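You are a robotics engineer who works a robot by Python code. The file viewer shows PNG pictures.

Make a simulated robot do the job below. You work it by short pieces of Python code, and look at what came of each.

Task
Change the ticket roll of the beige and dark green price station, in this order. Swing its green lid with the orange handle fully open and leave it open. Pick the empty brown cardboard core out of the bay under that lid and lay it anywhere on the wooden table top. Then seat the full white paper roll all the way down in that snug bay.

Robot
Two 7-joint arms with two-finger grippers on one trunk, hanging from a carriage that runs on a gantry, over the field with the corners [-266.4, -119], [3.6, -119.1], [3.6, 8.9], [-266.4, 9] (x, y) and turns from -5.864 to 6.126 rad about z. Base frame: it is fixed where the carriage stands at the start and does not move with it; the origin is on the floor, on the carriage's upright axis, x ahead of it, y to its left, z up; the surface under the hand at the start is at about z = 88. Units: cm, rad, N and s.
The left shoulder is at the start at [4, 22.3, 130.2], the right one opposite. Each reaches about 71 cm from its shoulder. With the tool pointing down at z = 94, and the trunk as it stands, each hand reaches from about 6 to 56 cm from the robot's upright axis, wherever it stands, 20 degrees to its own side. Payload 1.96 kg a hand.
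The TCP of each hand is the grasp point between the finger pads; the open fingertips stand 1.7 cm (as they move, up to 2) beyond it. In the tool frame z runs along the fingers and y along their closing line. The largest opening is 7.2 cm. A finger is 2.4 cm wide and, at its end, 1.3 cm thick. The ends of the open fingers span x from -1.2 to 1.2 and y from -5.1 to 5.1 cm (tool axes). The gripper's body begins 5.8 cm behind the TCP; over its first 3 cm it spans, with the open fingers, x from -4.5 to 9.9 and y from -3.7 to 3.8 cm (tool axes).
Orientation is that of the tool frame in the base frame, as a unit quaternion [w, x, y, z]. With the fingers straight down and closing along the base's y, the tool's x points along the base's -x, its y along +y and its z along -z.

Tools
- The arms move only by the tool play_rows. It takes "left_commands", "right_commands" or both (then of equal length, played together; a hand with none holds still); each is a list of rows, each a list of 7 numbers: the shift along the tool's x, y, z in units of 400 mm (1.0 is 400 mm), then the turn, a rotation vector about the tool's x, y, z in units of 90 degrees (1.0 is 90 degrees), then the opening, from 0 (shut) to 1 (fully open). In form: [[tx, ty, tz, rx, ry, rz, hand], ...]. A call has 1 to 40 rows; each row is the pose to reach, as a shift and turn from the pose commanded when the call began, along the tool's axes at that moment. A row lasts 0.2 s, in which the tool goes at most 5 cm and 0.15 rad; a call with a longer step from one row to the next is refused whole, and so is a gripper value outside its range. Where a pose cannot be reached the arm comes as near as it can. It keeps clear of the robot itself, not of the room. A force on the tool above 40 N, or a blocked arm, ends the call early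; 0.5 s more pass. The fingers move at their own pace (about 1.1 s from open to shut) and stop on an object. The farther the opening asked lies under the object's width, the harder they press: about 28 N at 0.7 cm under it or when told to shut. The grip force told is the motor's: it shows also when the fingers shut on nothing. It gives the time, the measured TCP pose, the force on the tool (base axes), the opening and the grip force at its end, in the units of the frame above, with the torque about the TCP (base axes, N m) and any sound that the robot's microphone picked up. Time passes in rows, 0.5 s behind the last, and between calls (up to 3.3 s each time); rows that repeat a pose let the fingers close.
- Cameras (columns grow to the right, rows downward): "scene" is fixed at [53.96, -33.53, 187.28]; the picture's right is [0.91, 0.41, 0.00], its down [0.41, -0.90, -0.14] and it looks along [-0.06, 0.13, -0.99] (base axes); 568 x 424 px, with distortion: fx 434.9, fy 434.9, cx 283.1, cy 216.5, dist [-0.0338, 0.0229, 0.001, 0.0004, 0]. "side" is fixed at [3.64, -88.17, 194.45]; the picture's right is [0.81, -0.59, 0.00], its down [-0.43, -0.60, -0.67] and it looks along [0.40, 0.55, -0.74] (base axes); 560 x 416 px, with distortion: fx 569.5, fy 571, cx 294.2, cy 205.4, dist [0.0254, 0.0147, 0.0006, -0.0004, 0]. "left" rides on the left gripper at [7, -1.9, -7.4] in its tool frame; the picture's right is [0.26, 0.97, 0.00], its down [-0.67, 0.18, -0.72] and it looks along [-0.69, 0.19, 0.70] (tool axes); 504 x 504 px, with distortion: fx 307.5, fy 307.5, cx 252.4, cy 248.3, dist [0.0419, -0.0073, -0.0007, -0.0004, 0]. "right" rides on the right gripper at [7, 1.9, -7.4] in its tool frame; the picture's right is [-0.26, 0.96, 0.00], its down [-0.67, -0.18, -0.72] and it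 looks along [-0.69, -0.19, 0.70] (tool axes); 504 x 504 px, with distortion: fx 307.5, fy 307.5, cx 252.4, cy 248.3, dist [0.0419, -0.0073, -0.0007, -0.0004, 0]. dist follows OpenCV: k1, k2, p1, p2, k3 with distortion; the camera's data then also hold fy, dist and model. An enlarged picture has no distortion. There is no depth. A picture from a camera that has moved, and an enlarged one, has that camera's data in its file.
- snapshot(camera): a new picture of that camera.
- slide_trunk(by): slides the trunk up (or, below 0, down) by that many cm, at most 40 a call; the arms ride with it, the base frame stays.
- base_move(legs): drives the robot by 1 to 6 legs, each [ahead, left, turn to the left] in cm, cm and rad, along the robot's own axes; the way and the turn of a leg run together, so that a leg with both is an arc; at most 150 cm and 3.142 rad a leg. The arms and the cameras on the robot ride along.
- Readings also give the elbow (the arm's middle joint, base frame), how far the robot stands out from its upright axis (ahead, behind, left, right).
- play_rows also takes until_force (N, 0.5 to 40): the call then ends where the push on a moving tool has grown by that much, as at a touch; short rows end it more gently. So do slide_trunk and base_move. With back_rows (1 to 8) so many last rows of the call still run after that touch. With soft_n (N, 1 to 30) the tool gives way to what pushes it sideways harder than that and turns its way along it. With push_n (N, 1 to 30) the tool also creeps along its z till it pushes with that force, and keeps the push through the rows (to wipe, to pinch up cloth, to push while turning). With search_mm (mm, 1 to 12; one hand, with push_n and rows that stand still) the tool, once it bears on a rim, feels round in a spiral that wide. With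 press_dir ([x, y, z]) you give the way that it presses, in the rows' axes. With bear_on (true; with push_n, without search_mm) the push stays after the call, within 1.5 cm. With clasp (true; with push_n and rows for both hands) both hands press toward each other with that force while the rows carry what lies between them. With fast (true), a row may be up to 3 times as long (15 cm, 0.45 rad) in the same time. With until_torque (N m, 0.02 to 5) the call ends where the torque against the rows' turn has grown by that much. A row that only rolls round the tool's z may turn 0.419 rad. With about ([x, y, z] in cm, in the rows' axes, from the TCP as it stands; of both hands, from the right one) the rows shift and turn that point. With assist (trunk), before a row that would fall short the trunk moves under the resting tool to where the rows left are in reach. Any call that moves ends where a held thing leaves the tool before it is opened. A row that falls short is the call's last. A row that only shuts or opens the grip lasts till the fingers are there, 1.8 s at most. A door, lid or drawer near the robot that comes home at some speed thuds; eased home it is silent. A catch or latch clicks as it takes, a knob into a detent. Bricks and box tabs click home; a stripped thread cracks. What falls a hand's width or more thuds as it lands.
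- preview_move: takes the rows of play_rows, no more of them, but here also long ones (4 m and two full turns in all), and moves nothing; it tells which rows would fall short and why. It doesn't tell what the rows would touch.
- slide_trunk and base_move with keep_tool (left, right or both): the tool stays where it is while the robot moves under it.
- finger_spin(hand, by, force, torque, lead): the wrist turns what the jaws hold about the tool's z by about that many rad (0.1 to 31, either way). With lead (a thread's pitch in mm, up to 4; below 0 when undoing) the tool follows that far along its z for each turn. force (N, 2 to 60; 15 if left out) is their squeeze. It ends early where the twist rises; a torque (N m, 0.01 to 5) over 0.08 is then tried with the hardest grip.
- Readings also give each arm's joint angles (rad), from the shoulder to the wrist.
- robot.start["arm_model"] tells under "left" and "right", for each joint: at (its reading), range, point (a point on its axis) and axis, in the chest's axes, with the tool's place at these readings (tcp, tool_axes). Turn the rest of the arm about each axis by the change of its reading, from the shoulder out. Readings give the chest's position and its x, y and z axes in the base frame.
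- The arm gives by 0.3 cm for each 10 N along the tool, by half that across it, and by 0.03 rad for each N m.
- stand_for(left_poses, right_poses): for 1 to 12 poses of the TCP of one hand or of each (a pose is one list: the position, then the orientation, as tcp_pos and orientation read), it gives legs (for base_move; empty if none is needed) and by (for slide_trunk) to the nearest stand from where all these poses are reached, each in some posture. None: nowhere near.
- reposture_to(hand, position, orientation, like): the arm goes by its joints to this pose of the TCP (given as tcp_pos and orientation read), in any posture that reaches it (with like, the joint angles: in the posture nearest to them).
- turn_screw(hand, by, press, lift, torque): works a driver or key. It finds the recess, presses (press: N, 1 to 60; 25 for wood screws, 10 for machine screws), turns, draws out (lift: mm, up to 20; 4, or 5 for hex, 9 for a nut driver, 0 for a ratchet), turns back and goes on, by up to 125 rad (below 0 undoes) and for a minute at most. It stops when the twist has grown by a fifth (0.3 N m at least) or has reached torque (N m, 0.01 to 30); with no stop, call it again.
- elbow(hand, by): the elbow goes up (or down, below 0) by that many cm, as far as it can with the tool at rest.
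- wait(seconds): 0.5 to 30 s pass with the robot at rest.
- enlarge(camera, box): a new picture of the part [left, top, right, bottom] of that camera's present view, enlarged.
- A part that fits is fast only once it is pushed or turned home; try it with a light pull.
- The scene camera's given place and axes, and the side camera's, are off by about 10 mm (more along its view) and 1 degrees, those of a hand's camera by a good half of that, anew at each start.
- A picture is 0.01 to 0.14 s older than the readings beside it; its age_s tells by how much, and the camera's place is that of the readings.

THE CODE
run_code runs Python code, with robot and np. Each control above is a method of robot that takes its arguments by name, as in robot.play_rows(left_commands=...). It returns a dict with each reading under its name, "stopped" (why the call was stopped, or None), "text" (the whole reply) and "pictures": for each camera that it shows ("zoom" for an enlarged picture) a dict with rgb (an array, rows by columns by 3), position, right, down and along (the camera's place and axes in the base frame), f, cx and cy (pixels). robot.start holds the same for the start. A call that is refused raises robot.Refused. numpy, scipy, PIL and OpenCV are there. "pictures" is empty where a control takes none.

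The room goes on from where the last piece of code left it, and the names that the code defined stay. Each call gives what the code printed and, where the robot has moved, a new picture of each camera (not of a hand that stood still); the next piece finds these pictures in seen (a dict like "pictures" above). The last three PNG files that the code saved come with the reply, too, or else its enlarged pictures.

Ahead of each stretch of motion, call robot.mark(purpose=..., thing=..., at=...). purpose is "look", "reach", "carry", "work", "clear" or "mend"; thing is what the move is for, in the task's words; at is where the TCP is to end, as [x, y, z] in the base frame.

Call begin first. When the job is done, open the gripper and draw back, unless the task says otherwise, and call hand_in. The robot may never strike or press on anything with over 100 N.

Request:
begin()

```text
The code runs in /workdir/runs/start0.
t: 0.0
left_tcp_pos: [31.05, -2.99, 124.56]
left_orientation: [0.001, 0.0, 1.0, 0.0]
left_contact_force: [-0.3, 0.2, -0.4]
left_wrist_torque: [-0.01, 0.01, 0.0]
left_gripper_width: 7.18
left_grasp_force: 0.1
left_joint angles: [2.543, -0.084, 1.176, 1.651, 0.96, -0.925, 0.264]
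left_elbow: [19.27, 17.67, 150.86]
right_tcp_pos: [28.51, -36.38, 120.24]
right_orientation: [0.0, 0.0, 1.0, 0.001]
right_contact_force: [-0.3, 0.0, -0.5]
right_wrist_torque: [0.0, 0.03, -0.01]
right_gripper_width: 7.21
right_grasp_force: 0.1
right_joint angles: [2.716, -0.213, -0.89, 2.185, -0.634, -0.724, -0.361]
right_elbow: [16.22, -18.98, 153.15]
trunk travel left (down, up): [-62.5, 21.5]
robot x, y, heading: [-0.21, 0.15, -0.006]
stands out: [35.5, 9.4, 27.9, 41.5]
chest position: [-0.03, 0.0, 130.19]
chest axes: [[1.0, 0.0, 0.0], [0.0, 1.0, 0.0], [0.0, 0.0, 1.0]]
at 0 s; pictures: scene, right, left, side
```

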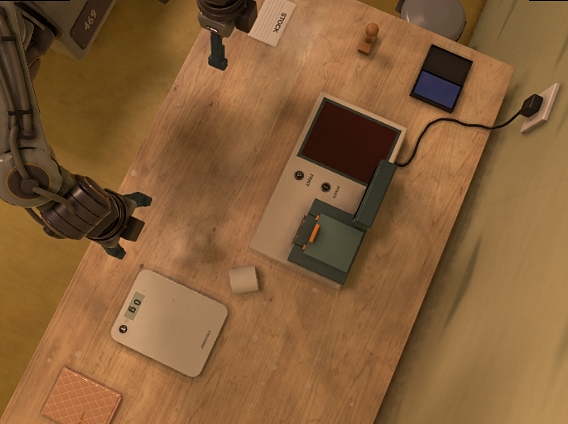

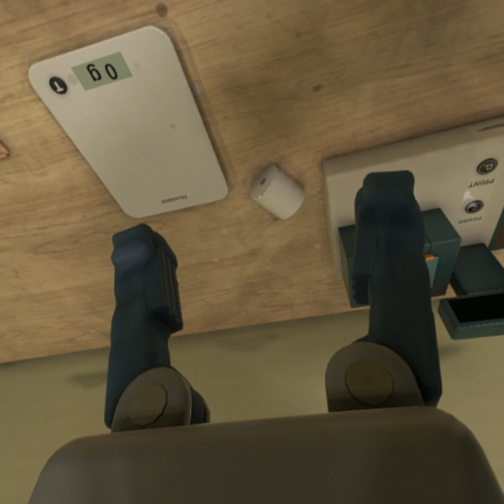

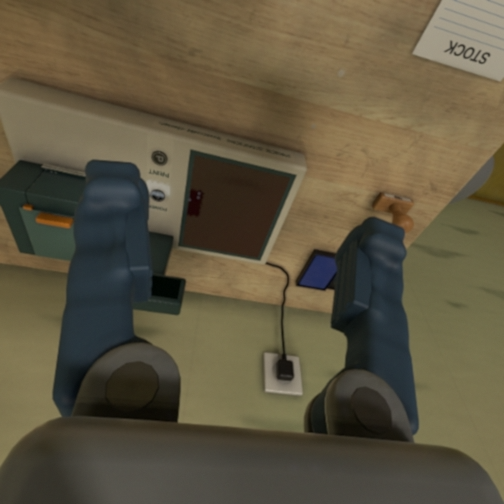

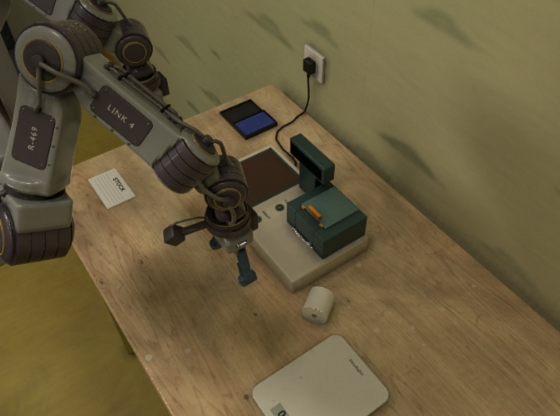

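```python
import pprint
print(robot.start.keys())
for k,v in robot.start['pictures'].items():
    print(k,{a:b for a,b in v.items() if a!='rgb'})
pprint.pprint(robot.start['arm_model'])
r1=robot.enlarge(camera='scene',box=[270,180,390,300])
r2=robot.enlarge(camera='side',box=[265,160,385,280])
r3=robot.enlarge(camera='scene',box=[210,245,280,315])
for r in (r1,r2,r3):
    print({a:(b if a!='rgb' else b.shape) for a,b in r['pictures']['zoom'].items()})
print(r1['text'])
```

```text
dict_keys(['stopped', 'text', 't', 'left_tcp_pos', 'left_orientation', 'left_contact_force', 'left_wrist_torque', 'left_gripper_width', 'left_grasp_force', 'left_joint angles', 'left_elbow', 'right_tcp_pos', 'right_orientation', 'right_contact_force', 'right_wrist_torque', 'right_gripper_width', 'right_grasp_force', 'right_joint angles', 'right_elbow', 'trunk travel left (down, up)', 'robot x, y, heading', 'stands out', 'chest position', 'chest axes', 'pictures', 'arm_model'])
scene {'position': array([ 53.96, -33.53, 187.28]), 'right': array([0.9111, 0.4123, 0.    ]), 'down': array([ 0.4081, -0.9017, -0.143 ]), 'along': array([-0.059 ,  0.1303, -0.9897]), 'f': 434.9, 'cx': 283.1, 'cy': 216.5, 'fy': 434.9, 'dist': array([-0.0338,  0.0229,  0.001 ,  0.0004,  0.    ]), 'model': 'radial', 'age_s': 0.121}
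right {'position': array([ 21.54, -34.36, 127.53]), 'right': array([2.637e-01, 9.646e-01, 2.000e-04]), 'down': array([ 0.6732, -0.1842,  0.7162]), 'along': array([ 0.6909, -0.1888, -0.6979]), 'f': 307.5, 'cx': 252.4, 'cy': 248.3, 'fy': 307.5, 'dist': array([ 0.0419, -0.0073, -0.0007, -0.0004,  0.    ]), 'model': 'radial', 'age_s': 0.104}
left {'position': array([ 24.05,  -4.81, 131.94]), 'right': array([-2.628e-01,  9.649e-01,  5.000e-04]), 'down': array([0.6726, 0.1828, 0.7171]), 'along': array([ 0.6918,  0.1888, -0.697 ]), 'f': 307.5, 'cx': 252.4, 'cy': 248.3, 'fy': 307.5, 'dist': array([ 0.0419, -0.0073, -0.0007, -0.0004,  0.    ]), 'model': 'radial', 'age_s': 0.117}
side {'position': array([  3.64, -88.17, 194.45]), 'right': array([ 0.8095, -0.5871,  0.    ]), 'down': array([-0.434 , -0.5984, -0.6735]), 'along': array([ 0.3954,  0.5452, -0.7392]), 'f': 569.5, 'cx': 294.2, 'cy': 205.4, 'fy': 571.0, 'dist': array([ 0.0254,  0.0147,  0.0006, -0.0004,  0.    ]), 'model': 'radial', 'age_s': 0.125}
{'left': {'at': [2.54347, -0.0829, 1.17583, 1.65126, 0.96045, -0.9245, 0.26302],
          'axis': [[0.0, -1.0, 0.0],
                   [-0.8264, 0.0, 0.563],
                   [-0.5611, 0.0828, -0.8236],
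                   [0.7808, 0.3834, -0.4933],
                   [0.5814, -0.1566, 0.7984],
                   [-0.2599, -0.9656, -0.0001],
                   [-0.0001, 0.0, 1.0]],
          'point': [[4.0, 15.79, 0.0],
                    [4.0, 22.27, 0.0],
                    [8.39, 21.62, 6.44],
                    [19.38, 17.56, 20.69],
                    [25.67, -1.45, 15.86],
                    [31.02, -2.89, 11.68],
                    [31.02, -2.89, 6.18]],
          'range': [[-1.15192, 2.96706],
                    [-0.40143, 2.56563],
                    [-2.56563, 2.56563],
                    [0.03491, 2.51327],
                    [-1.46608, 1.46608],
                    [-2.00713, 2.00713],
                    [-3.00197, 3.00197]],
          'slides': [False, False, False, False, False, False, False],
          'tcp': [31.02, -2.89, -5.62],
          'tool_axes': [[-1.0, -0.0001, -0.0001],
                        [-0.0001, 1.0, 0.0],
                        [0.0001, 0.0, -1.0]]},
 'right': {'at': [2.71556,
                  -0.21345,
                  -0.88959,
                  2.18498,
                  -0.63338,
                  -0.72518,
                  -0.36076],
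           'axis': [[0.0, -1.0, 0.0],
                    [0.9106, 0.0, -0.4132],
                    [0.4038, 0.2118, 0.89],
                    [0.6523, 0.6154, -0.4425],
                    [-0.6997, 0.2644, -0.6638],
                    [-0.3532, -0.9356, -0.0003],
                    [0.0007, 0.0001, -1.0]],
           'point': [[4.0, -15.79, 0.0],
                     [4.0, -22.27, 0.0],
                     [7.16, -20.61, 6.96],
                     [16.3, -18.86, 22.89],
                     [24.19, -34.74, 12.43],
                     [28.5, -36.36, 7.24],
                     [28.51, -36.36, 1.74]],
           'range': [[-1.15192, 2.96706],
                     [-0.40143, 2.56563],
                     [-2.56563, 2.56563],
                     [0.03491, 2.51327],
                     [-1.46608, 1.46608],
                     [-2.00713, 2.00713],
                     [-3.00197, 3.00197]],
           'slides': [False, False, False, False, False, False, False],
           'tcp': [28.52, -36.36, -10.06],
           'tool_axes': [[-1.0, 0.0002, -0.0007],
                         [0.0002, 1.0, 0.0001],
                         [0.0007, 0.0001, -1.0]]}}
{'position': array([ 53.96, -33.53, 187.28]), 'right': array([0.9111, 0.4123, 0.    ]), 'down': array([ 0.4081, -0.9017, -0.143 ]), 'along': array([-0.059 ,  0.1303, -0.9897]), 'f': 1523.6, 'cx': 119.2, 'cy': 128.1, 'age_s': 0.121, 'rgb': (421, 568, 3)}
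{'position': array([  3.64, -88.17, 194.45]), 'right': array([ 0.8095, -0.5871,  0.    ]), 'down': array([-0.434 , -0.5984, -0.6735]), 'along': array([ 0.3954,  0.5452, -0.7392]), 'f': 1968.9, 'cx': 173.4, 'cy': 156.4, 'age_s': 0.125, 'rgb': (414, 560, 3)}
{'position': array([ 53.96, -33.53, 187.28]), 'right': array([0.9111, 0.4123, 0.    ]), 'down': array([ 0.4081, -0.9017, -0.143 ]), 'along': array([-0.059 ,  0.1303, -0.9897]), 'f': 2610.4, 'cx': 512.9, 'cy': -171.3, 'age_s': 0.121, 'rgb': (421, 568, 3)}
3.50 times; it has an f, cx and cy of its own
at 0 s; pictures: 002_zoom.png, 003_zoom.png, 004_zoom.png
```

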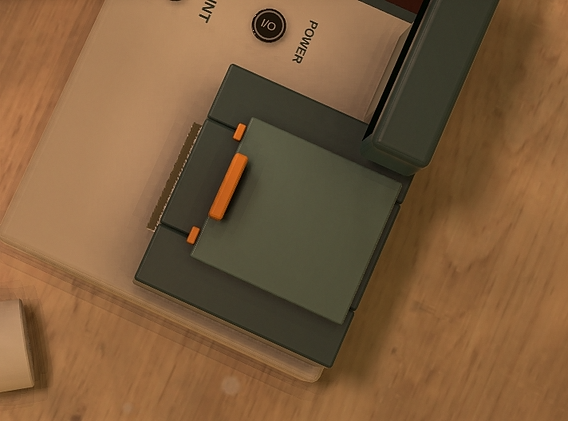

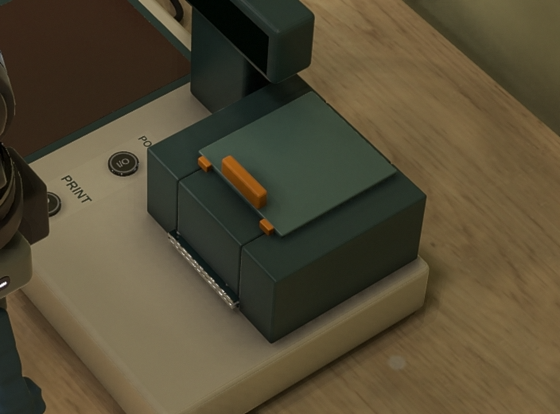

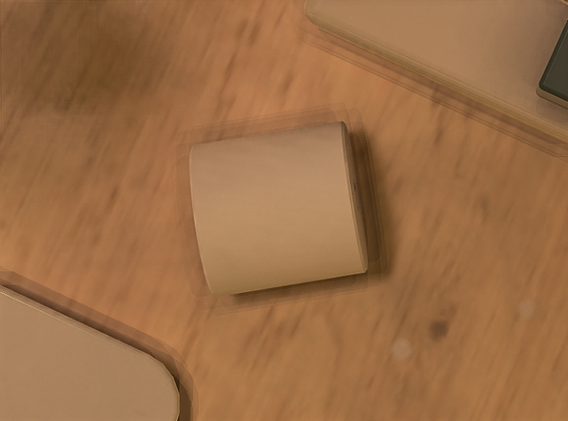

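```python
import cv2, numpy as np
from PIL import Image
from scipy.spatial.transform import Rotation as Rot
from scipy.optimize import least_squares
P0=robot.start['pictures']
Z={}
Z['sc1']=r1['pictures']['zoom']; Z['sd1']=r2['pictures']['zoom']; Z['sc_roll']=r3['pictures']['zoom']
def save(p,name,scale=2):
    im=Image.fromarray(p['rgb']); im=im.resize((im.width*scale,im.height*scale),Image.BICUBIC); im.save(name)
Z['sc2']=robot.enlarge(camera='scene',box=[280,205,374,275])['pictures']['zoom']
Z['sd2']=robot.enlarge(camera='side',box=[280,183,374,253])['pictures']['zoom']
Z['sd_roll']=robot.enlarge(camera='side',box=[270,270,364,340])['pictures']['zoom']
save(Z['sc2'],'a.png');save(Z['sd2'],'b.png');save(Z['sd_roll'],'c.png')
```

```text
at 0 s; pictures: a.png, b.png, c.png
```

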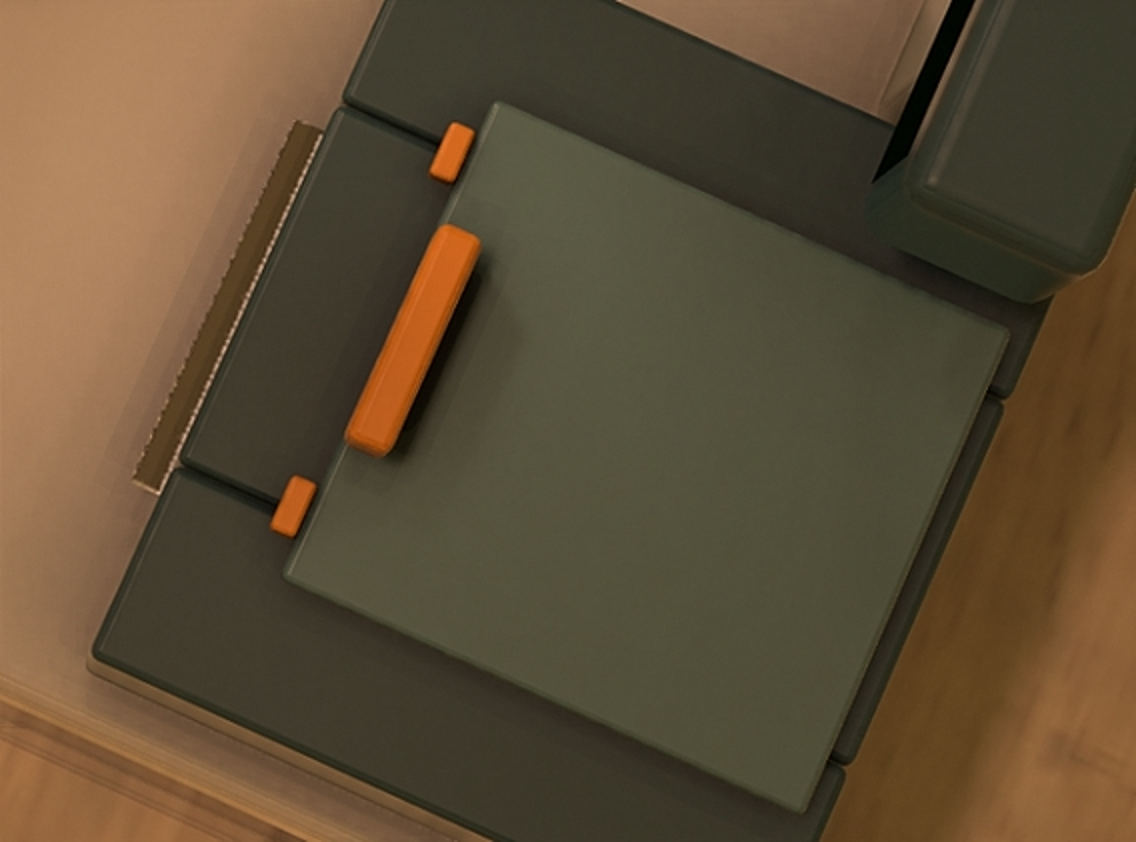

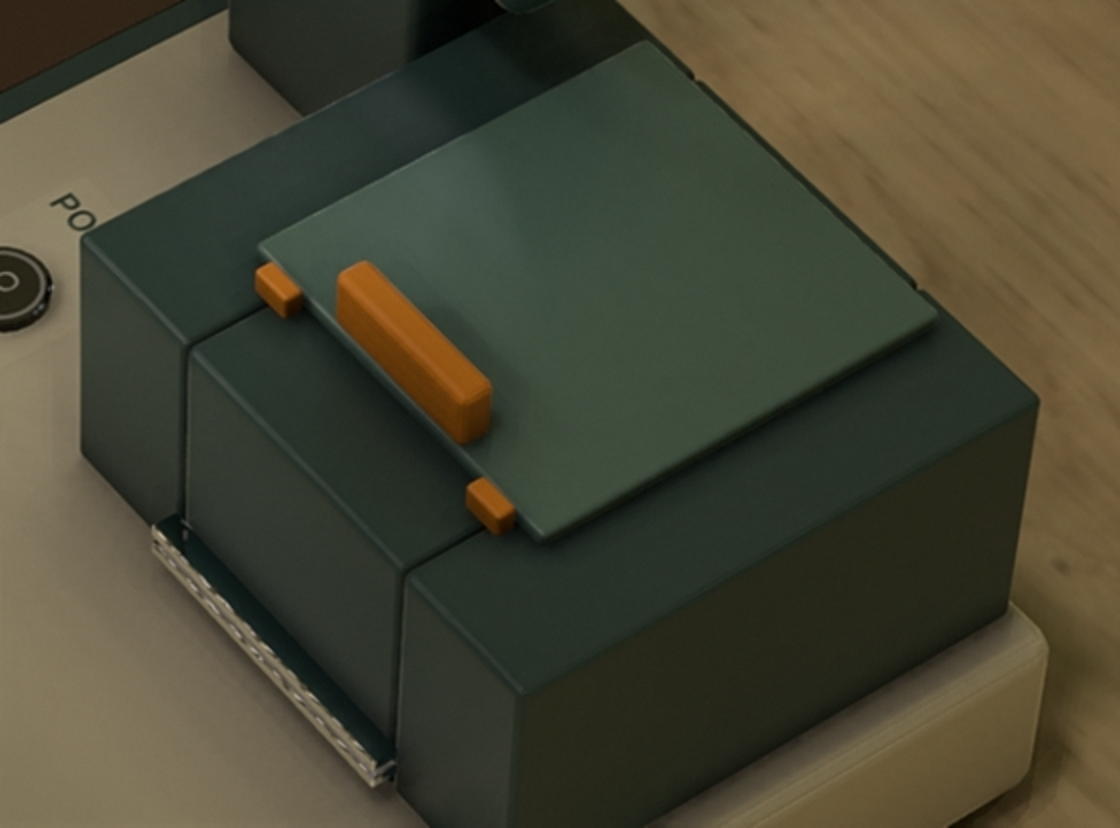

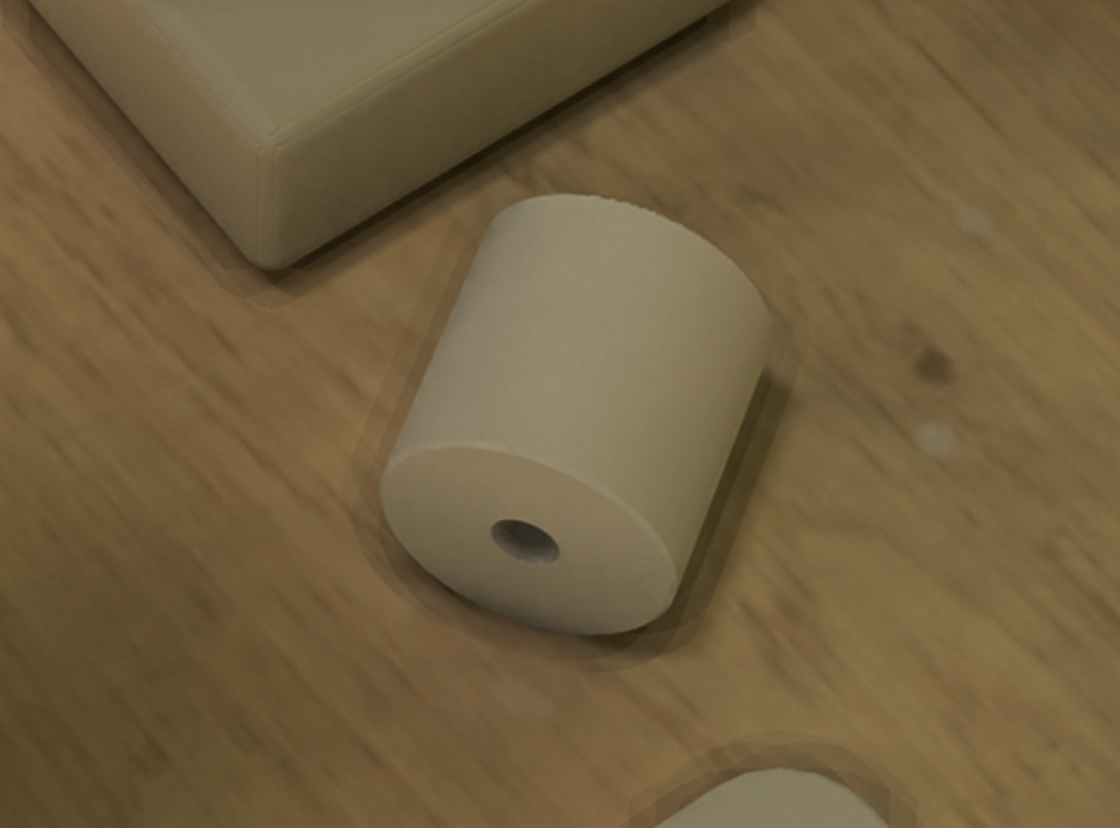

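```python
def ray(p,u,v,s=1):
    if s!=1: u=(u+0.5)/s-0.5; v=(v+0.5)/s-0.5
    f=p['f']; fy=p.get('fy',f)
    if p.get('dist') is not None:
        K=np.array([[f,0,p['cx']],[0,fy,p['cy']],[0,0,1.]])
        x,y=cv2.undistortPoints(np.array([[[u,v]]],float),K,np.array(p['dist'],float))[0,0]
    else:
        x,y=(u-p['cx'])/f,(v-p['cy'])/fy
    d=np.array(p['right'])*x+np.array(p['down'])*y+np.array(p['along'])
    return np.array(p['position'],float),d/np.linalg.norm(d)
def tri(rays):
    A=np.zeros((3,3));b=np.zeros(3)
    for o,d in rays:
        M=np.eye(3)-np.outer(d,d);A+=M;b+=M@o
    X=np.linalg.solve(A,b)
    return X,[float(np.linalg.norm(np.cross(X-o,d))) for o,d in rays]
def onz(p,u,v,z,s=1):
    o,d=ray(p,u,v,s); return o+d*(z-o[2])/d[2]
def proj(p,X,s=1):
    X=np.atleast_2d(X)-np.array(p['position'])
    c=np.stack([X@np.array(p['right']),X@np.array(p['down']),X@np.array(p['along'])],1)
    x=c[:,0]/c[:,2];y=c[:,1]/c[:,2]
    if p.get('dist') is not None:
        k1,k2,p1,p2,k3=p['dist'];r2=x*x+y*y;g=1+k1*r2+k2*r2**2+k3*r2**3
        x,y=x*g+2*p1*x*y+p2*(r2+2*x*x),y*g+p1*(r2+2*y*y)+2*p2*x*y
    uv=np.stack([x*p['f']+p['cx'],y*p.get('fy',p['f'])+p['cy']],1)
    return (uv+0.5)*s-0.5
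np.set_printoptions(precision=2,suppress=True,linewidth=160)
pts={'lidFL':((497,102),(259,246)),'lidFR':((286,575),(543,538)),'lidBR':((803,811),(938,315)),'lidBL':((1008,329),(645,41)),
'hL':((460,232),(352,268)),'hR':((368,446),(476,392)),'hsFR':((93,655),(522,696)),'smFR':((181,466),(405,573)),'smFL':((343,105),(189,347)),
'smBR':((848,766),(920,288)),'smBL':((1005,400),(696,79)),'tabL':((451,151),(278,281)),'tabR':((292,505),(491,496))}
for k,(a,b) in pts.items():
    X,e=tri([ray(Z['sc2'],*a,2),ray(Z['sd2'],*b,2)]);print(k,X,np.array(e))
# table marks
print(tri([ray(Z['sc_roll'],438,328),ray(Z['sd_roll'],932,365,2)]))
print(tri([ray(Z['sc_roll'],402,349),ray(Z['sd_roll'],935,439,2)]))
print(tri([ray(Z['sc_roll'],526,309),ray(Z['sd_roll'],974,219,2)]))
Z['r0']=robot.enlarge(camera='right',box=[230,120,504,394])['pictures']['zoom']
Z['l0']=robot.enlarge(camera='left',box=[0,70,260,330])['pictures']['zoom']
save(Z['r0'],'a.png');save(Z['l0'],'b.png');save(P0['scene'],'c.png')
```

```text
lidFL [ 55.81 -18.46  99.52] [0.37 0.37]
lidFR [ 55.81 -27.24  99.31] [0.37 0.37]
lidBR [ 65.28 -27.27  99.24] [0.37 0.37]
lidBL [ 65.24 -18.42  99.38] [0.38 0.38]
hL [ 56.1  -20.96 100.93] [0.38 0.38]
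hR [ 56.11 -24.82 100.94] [0.33 0.33]
hsFR [ 53.39 -29.77  99.01] [0.35 0.35]
smFR [ 53.43 -26.25  99.03] [0.34 0.34]
smFL [ 53.43 -19.5   99.15] [0.35 0.35]
smBR [ 65.74 -26.24  98.79] [0.38 0.38]
smBL [ 65.73 -19.47  98.88] [0.38 0.38]
tabL [ 55.43 -19.58  99.78] [0.37 0.37]
tabR [ 55.42 -26.16  99.75] [0.37 0.37]
(array([ 53.52, -39.06,  87.63]), [0.35284236595617174, 0.352842365956169])
(array([ 52.6 , -40.31,  87.56]), [0.3296301592065912, 0.3296301592065922])
(array([ 56.23, -37.05,  87.65]), [0.337804042004685, 0.3378040420046895])
at 0 s; pictures: a.png, b.png, c.png
```

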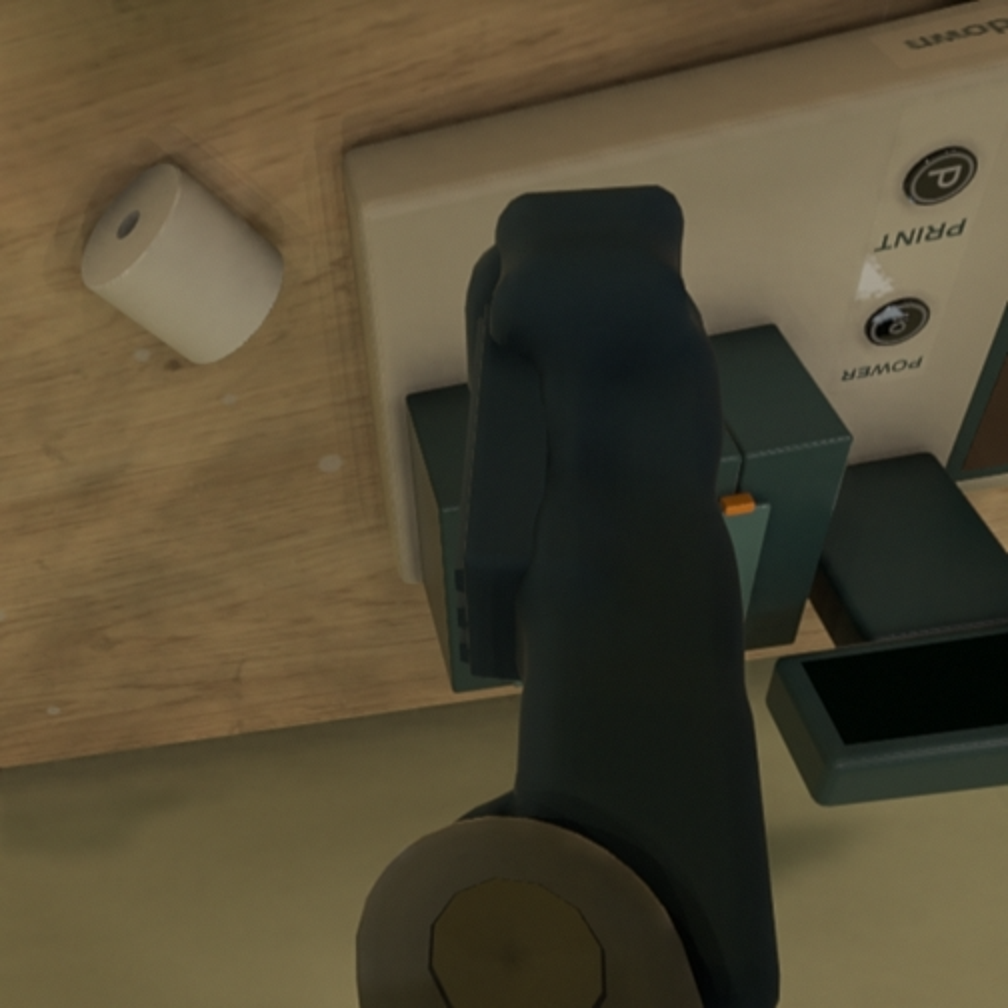

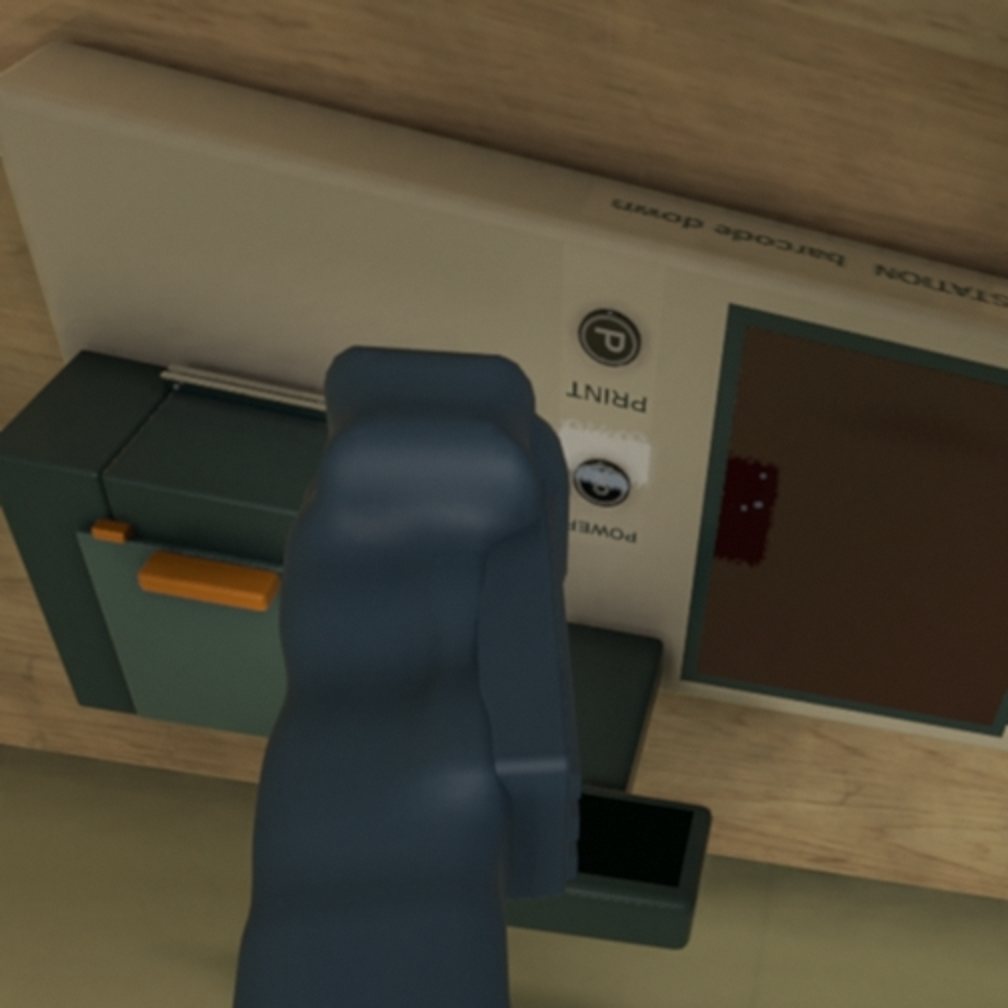

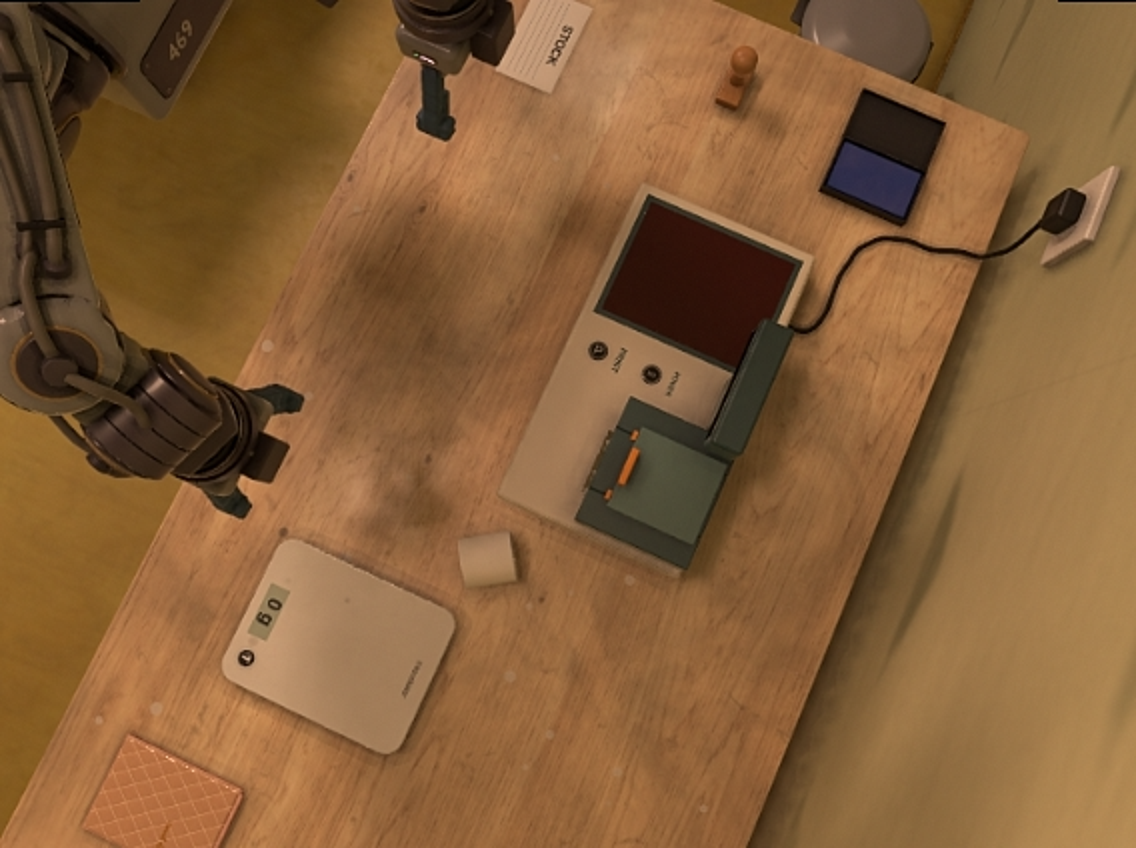

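```python
Z['sc3']=robot.enlarge(camera='scene',box=[280,140,420,245])['pictures']['zoom']
Z['sd3']=robot.enlarge(camera='side',box=[240,120,380,225])['pictures']['zoom']
save(Z['sc3'],'a.png');save(Z['sd3'],'b.png');save(P0['side'],'c.png')
for uv in [(405,60),(180,490),(0,835),(1028,135),(750,846),(500,505),(680,578),(290,538),(455,620),(390,755),(222,665)]:
    print(uv,onz(P0['scene'],*uv,87.7,2))
```

```text
(405, 60) [10.35 14.05 87.7 ]
(180, 490) [ 10.1  -44.79  87.7 ]
(0, 835) [  9.69 -86.54  87.7 ]
(1028, 135) [84.4  36.83 87.7 ]
(750, 846) [ 84.91 -53.53  87.7 ]
(500, 505) [ 44.48 -31.09  87.7 ]
(680, 578) [ 66.5  -30.18  87.7 ]
(290, 538) [ 24.21 -44.41  87.7 ]
(455, 620) [ 45.31 -44.89  87.7 ]
(390, 755) [ 45.03 -61.09  87.7 ]
(222, 665) [ 23.62 -60.22  87.7 ]
at 0 s; pictures: a.png, b.png, c.png
```

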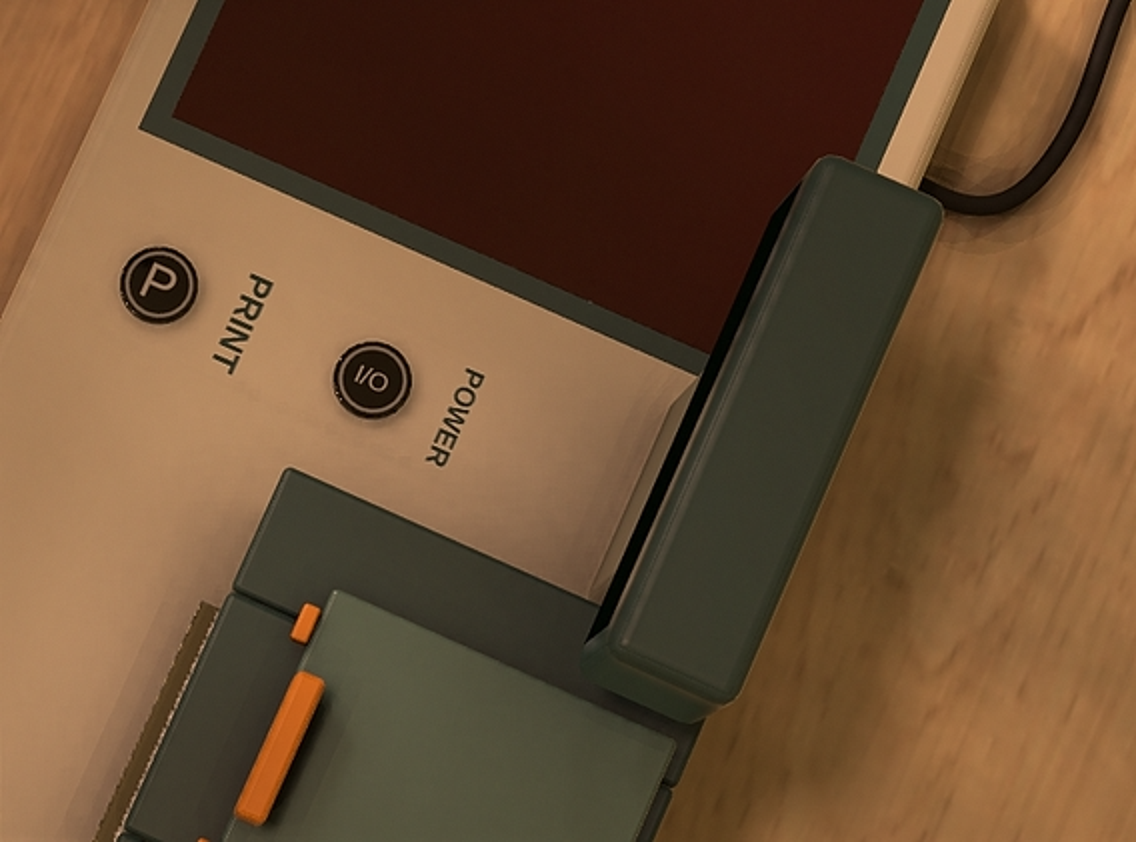

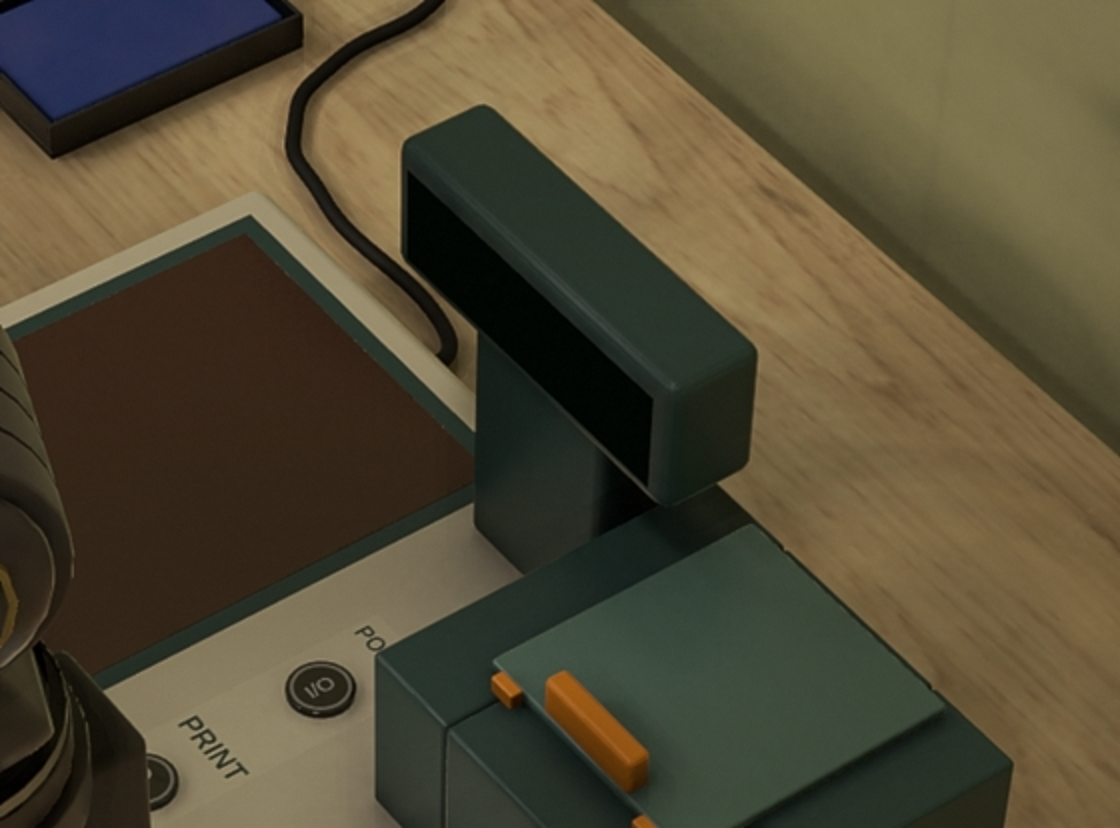

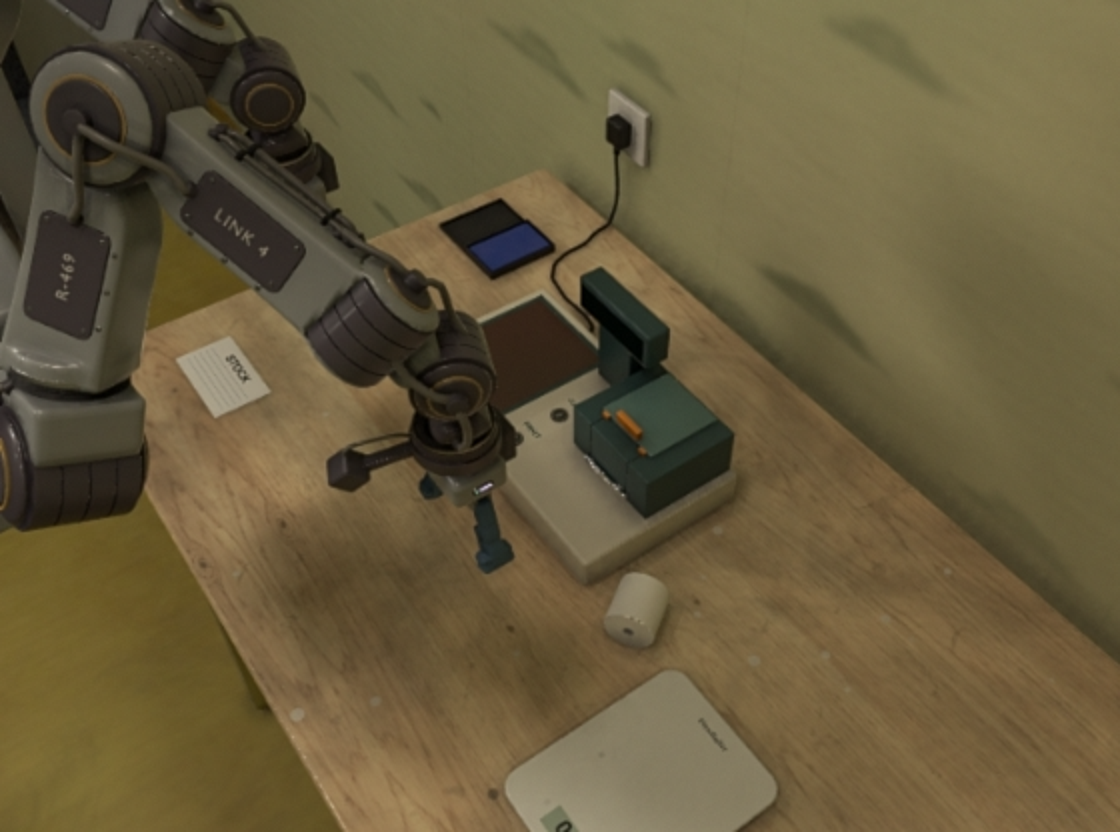

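```python
print('disp FR top',tri([ray(Z['sc3'],615,648,2),ray(Z['sd3'],672,387,2)]))
print('disp BR top',tri([ray(Z['sc3'],738,700,2),ray(Z['sd3'],755,347,2)]))
print('disp FL top',tri([ray(Z['sc3'],822,160,2),ray(Z['sd3'],405,143,2)]))
print('power',tri([ray(Z['sc3'],372,379,2),ray(Z['sd3'],320,686,2)]))
print('hs FL top',tri([ray(Z['sc3'],288,469,2),ray(Z['sd3'],377,654,2)]))
ZT=87.8
def ortho(p,x0,x1,y0,y1,res=0.1,z=ZT):
    xs=np.arange(x0,x1,res);ys=np.arange(y0,y1,res)
    X,Y=np.meshgrid(xs,ys,indexing='ij')
    W=np.stack([X.ravel(),Y.ravel(),np.full(X.size,z)],1)
    uv=proj(p,W).astype(np.float32)
    dep=(W-np.array(p['position']))@np.array(p['along'])
    c=W-np.array(p['position'])
    rr=np.hypot(c@np.array(p['right']),c@np.array(p['down']))/np.maximum(dep,1e-3)
    uv[(dep<1)|(rr>1.3)]=-10
    return cv2.remap(p['rgb'],uv[:,0].reshape(X.shape),uv[:,1].reshape(X.shape),cv2.INTER_CUBIC,borderValue=0)
T={}
T['scene']=[robot.enlarge(camera='scene',box=b)['pictures']['zoom'] for b in ([100,40,340,220],[100,200,340,380],[260,0,500,180],[220,230,460,410])]
T['side']=[robot.enlarge(camera='side',box=b)['pictures']['zoom'] for b in ([70,230,310,410],[300,230,540,410],[60,80,300,260])]
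ims=[ortho(P0[k],10,85,-70,35,0.2) for k in ('scene','side','right','left')]
Image.fromarray(np.vstack([np.hstack(ims[:2]),np.hstack(ims[2:])])).save('a.png')
```

```text
disp FR top (array([ 62.17, -18.21, 106.55]), [0.3321519393678742, 0.3321519393678591])
disp BR top (array([ 65.3 , -18.08, 106.24]), [0.31292327618483523, 0.3129232761847937])
disp FL top (array([ 62.09,  -5.41, 106.66]), [0.37792659571246445, 0.37792659571247694])
power (array([ 54.46, -11.51,  93.11]), [0.36191359825583425, 0.3619135982558494])
hs FL top (array([ 53.43, -16.01,  99.17]), [0.37794243892982415, 0.37794243892984003])
at 0 s; pictures: a.png
```

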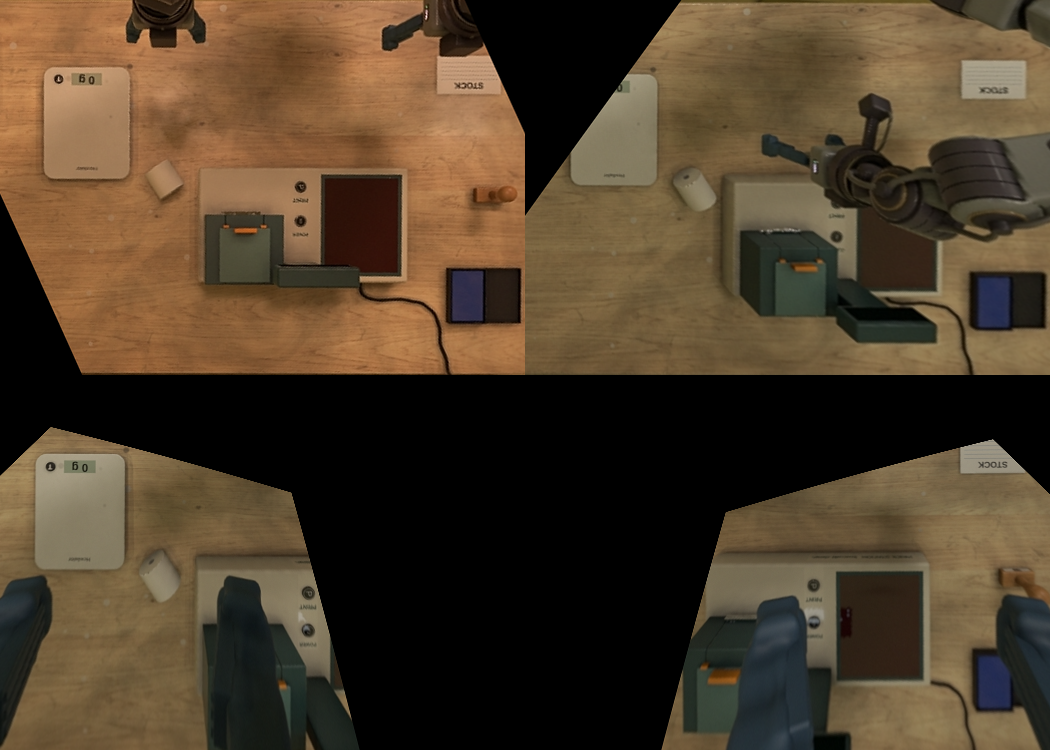

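```python
X0,X1,Y0,Y1,RES=10,85,-70,35,0.1
def hp(im):
    g=cv2.cvtColor(im,cv2.COLOR_RGB2GRAY).astype(np.float32)+5
    return cv2.GaussianBlur(g,(0,0),1.2)/cv2.GaussianBlur(g,(0,0),8)-1
def woodmask(im):
    f=cv2.GaussianBlur(im.astype(np.float32),(0,0),1.5)+1
    r,g,b=f[...,0],f[...,1],f[...,2]
    return (r>60)&(r/b>1.55)&(r/g>1.1)&(r/g<1.8)
objmask=np.ones((int((X1-X0)/RES),int((Y1-Y0)/RES)),bool)
def blk(x0,x1,y0,y1): objmask[max(0,int((x0-X0)/RES)):int((x1-X0)/RES),max(0,int((y0-Y0)/RES)):int((y1-Y0)/RES)]=False
blk(42,76,-32.5,17);blk(40,54,-43,-31);blk(22,49,-63,-43);blk(44,80,16,35);blk(76,85,0,35);blk(19,31,15,35)
OFF={k:np.zeros(6) for k in ('scene','side','left','right')}
def corr(p,cam,off=None):
    o=OFF[cam] if off is None else off
    R=np.stack([p['right'],p['down'],p['along']],1).astype(float)
    R2=R@Rot.from_rotvec(o[3:]).as_matrix()
    q=dict(p);q['position']=np.array(p['position'])+R@o[:3];q['right'],q['down'],q['along']=R2.T
    return q
def mk(p,cam):
    q=corr(p,cam); im=ortho(q,X0,X1,Y0,Y1,RES,ZT); return dict(p=p,cam=cam,q=q,h=hp(im),m=woodmask(im)&objmask,z=ZT)
def match(A,B,half=22,srch=25,step=30,thr=0.6):
    out=[]
    H,W=A['h'].shape
    for i in range(half+srch,H-half-srch,step):
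        for j in range(half+srch,W-half-srch,step):
            if A['m'][i-half:i+half+1,j-half:j+half+1].mean()<0.995 or B['m'][i-half-8:i+half+9,j-half-8:j+half+9].mean()<0.995: continue
            c=cv2.matchTemplate(B['h'][i-half-srch:i+half+srch+1,j-half-srch:j+half+srch+1],A['h'][i-half:i+half+1,j-half:j+half+1],cv2.TM_CCOEFF_NORMED)
            a,b=np.unravel_index(c.argmax(),c.shape)
            if c[a,b]<thr or min(a,b)==0 or max(a,b)==2*srch: continue
            da=0.5*(c[a-1,b]-c[a+1,b])/(c[a-1,b]-2*c[a,b]+c[a+1,b]);db=0.5*(c[a,b-1]-c[a,b+1])/(c[a,b-1]-2*c[a,b]+c[a,b+1])
            Wa=np.array([X0+i*RES,Y0+j*RES,A['z']]);Wb=np.array([X0+(i+a+da-srch)*RES,Y0+(j+b+db-srch)*RES,B['z']])
            out.append((proj(A['q'],Wa)[0],proj(B['q'],Wb)[0],Wb-Wa))
    return out
SC=[mk(p,'scene') for p in T['scene']]
OT=[mk(p,'side') for p in T['side']]+[mk(P0['right'],'right'),mk(P0['left'],'left')]
PAIRS=[]
for B in OT:
    n=0;ds=[]
    for A in SC:
        m=match(A,B)
        if m: PAIRS.append((A['p'],'scene',B['p'],B['cam'],np.array([x[0] for x in m]),np.array([x[1] for x in m])));n+=len(m);ds+=[x[2] for x in m]
    print(B['cam'],n,np.median(ds,0) if ds else None,np.std(ds,0) if ds else None)
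```

```text
side 76 [ 0.64 -0.4   0.  ] [0.06 0.06 0.  ]
side 54 [ 0.36 -0.62  0.  ] [0.03 0.03 0.  ]
side 10 [ 0.69 -0.36  0.  ] [0.03 0.02 0.  ]
right 74 [ 1.97 -0.86  0.  ] [0.17 0.11 0.  ]
left 43 [ 0.87 -0.29  0.  ] [0.11 0.11 0.  ]
at 0 s; pictures: none, as the robot has not moved
```

```python
OBS={}  # name -> list of (pic,cam,u,v) in native pixels
def ob(name,p,cam,u,v,s=2): OBS.setdefault(name,[]).append((p,cam,(u+0.5)/s-0.5,(v+0.5)/s-0.5))
for k,(a,b) in pts.items(): ob(k,Z['sc2'],'scene',*a);ob(k,Z['sd2'],'side',*b)
ob('power',Z['sc3'],'scene',372,379);ob('power',Z['sd3'],'side',320,686);ob('power',Z['r0'],'right',897,323);ob('power',Z['l0'],'left',602,484)
ob('print',Z['sc3'],'scene',159,285);ob('print',Z['r0'],'right',940,177);ob('print',Z['l0'],'left',609,339)
ob('hsFL',Z['sc3'],'scene',288,469);ob('hsFL',Z['sd3'],'side',377,654);ob('hsFL',Z['r0'],'right',850,437)
ob('smFL',Z['r0'],'right',742,456);ob('smFR',Z['l0'],'left',103,475);ob('lidFL',Z['r0'],'right',769,505);ob('lidFR',Z['l0'],'left',79,535)
ob('dFR',Z['sc3'],'scene',615,648);ob('dFR',Z['sd3'],'side',672,387)
ob('winFR',Z['sc3'],'scene',139,128);ob('winFR',Z['l0'],'left',730,304)
def camdirs(p,uv):
    uv=np.atleast_2d(np.array(uv,float));f=p['f'];fy=p.get('fy',f)
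    if p.get('dist') is not None:
        K=np.array([[f,0,p['cx']],[0,fy,p['cy']],[0,0,1.]])
        xy=cv2.undistortPoints(uv[:,None,:],K,np.array(p['dist'],float))[:,0]
    else: xy=np.stack([(uv[:,0]-p['cx'])/f,(uv[:,1]-p['cy'])/fy],1)
    return np.c_[xy,np.ones(len(xy))]
def wr(p,cam,dc,off):
    q=corr(p,cam,off[cam]);R=np.stack([q['right'],q['down'],q['along']],1);d=dc@R.T
    return q['position'],d/np.linalg.norm(d,axis=1)[:,None]
CAMS=['scene','side','left','right']
EXTRA=[]
def BA(verbose=True):
    global ZT
    PP=[(a,ca,b,cb,camdirs(a,ua),camdirs(b,ub)) for a,ca,b,cb,ua,ub in PAIRS]
    OO={k:[(p,c,camdirs(p,[u,v])) for p,c,u,v in l] for k,l in OBS.items() if len(l)>1}
    def res(x,ret=False):
        off={c:x[6*i:6*i+6] for i,c in enumerate(CAMS)};zt=x[24]
        r=[]
        for c in CAMS:
            s=np.array([.7,.7,1.2,.012,.012,.012]) if c in('scene','side') else np.array([.35,.35,.5,.007,.007,.007])
            r.append(off[c]/s)
        r.append([(zt-88)/0.5])
        for a,ca,b,cb,da,db in PP:
            oa,wa=wr(a,ca,da,off);ob_,wb=wr(b,cb,db,off)
            A=oa+wa*((zt-oa[2])/wa[:,2])[:,None];B=ob_+wb*((zt-ob_[2])/wb[:,2])[:,None]
            e=(A-B)[:,:2].ravel()/0.05
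            e=np.sign(e)*np.sqrt(2*(np.sqrt(1+e*e)-1))
            r.append(e*min(1,np.sqrt(12/len(da))))
        XX={}
        for k,l in OO.items():
            rays=[]
            for p,c,dc in l:
                o,w=wr(p,c,dc,off);rays.append((o,w[0]))
            X,e=tri(rays);XX[k]=(X,np.array(e))
            for o,d in rays: r.append(np.cross(X-o,d)/0.06)
        for f in EXTRA: r.append(f(off,XX,zt))
        if ret: return XX,r
        return np.concatenate(r)
    x0=np.r_[np.concatenate([OFF[c] for c in CAMS]),ZT]
    s=least_squares(res,x0,x_scale=np.r_[np.tile([1,1,1,.01,.01,.01],4),1])
    for i,c in enumerate(CAMS): OFF[c]=s.x[6*i:6*i+6]
    ZT=s.x[24]
    XX,r=res(s.x,True)
    if verbose:
        print('cost',s.cost,'zt',ZT)
        for c in CAMS: print(c,OFF[c][:3],np.degrees(OFF[c][3:]))
        for k,(X,e) in XX.items(): print(k,X,e)
    return XX
XX=BA()
```

```text
cost 21.7912976861601 zt 88.1843719433228
scene [ 0.26  0.14 -0.19] [-0.4   0.3  -0.26]
side [-0.17 -0.47  0.24] [ 0.02  0.22 -0.55]
left [-0.06 -0.08  0.29] [-0.15 -0.46  0.1 ]
right [-0.09 -0.1  -0.2 ] [ 0.22  0.35 -0.08]
lidFL [ 56.51 -18.61  99.93] [0.01 0.03 0.03]
lidFR [ 56.55 -27.42  99.9 ] [0.03 0.05 0.05]
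lidBR [ 65.98 -27.4   99.85] [0.01 0.01]
lidBL [ 65.91 -18.57  99.89] [0.02 0.02]
hL [ 56.8  -21.12 101.35] [0.01 0.01]
hR [ 56.83 -24.98 101.4 ] [0.04 0.04]
hsFR [ 54.15 -29.93  99.48] [0. 0.]
smFR [ 54.18 -26.39  99.41] [0.03 0.03 0.02]
smFL [ 54.15 -19.65  99.49] [0.03 0.01 0.04]
smBR [ 66.43 -26.37  99.4 ] [0.02 0.02]
smBL [ 66.4  -19.62  99.42] [0.01 0.01]
tabL [ 56.14 -19.75 100.18] [0.01 0.01]
tabR [ 56.15 -26.32 100.22] [0.01 0.01]
power [ 55.21 -11.68  93.37] [0.02 0.02 0.01 0.02]
print [ 48.76 -11.7   93.34] [0.02 0.02 0.01]
hsFL [ 54.14 -16.18  99.49] [0.01 0.02 0.02]
dFR [ 62.79 -18.34 107.02] [0.03 0.03]
winFR [46.42 -7.78 93.11] [0.04 0.04]
at 0 s; pictures: none, as the robot has not moved
```

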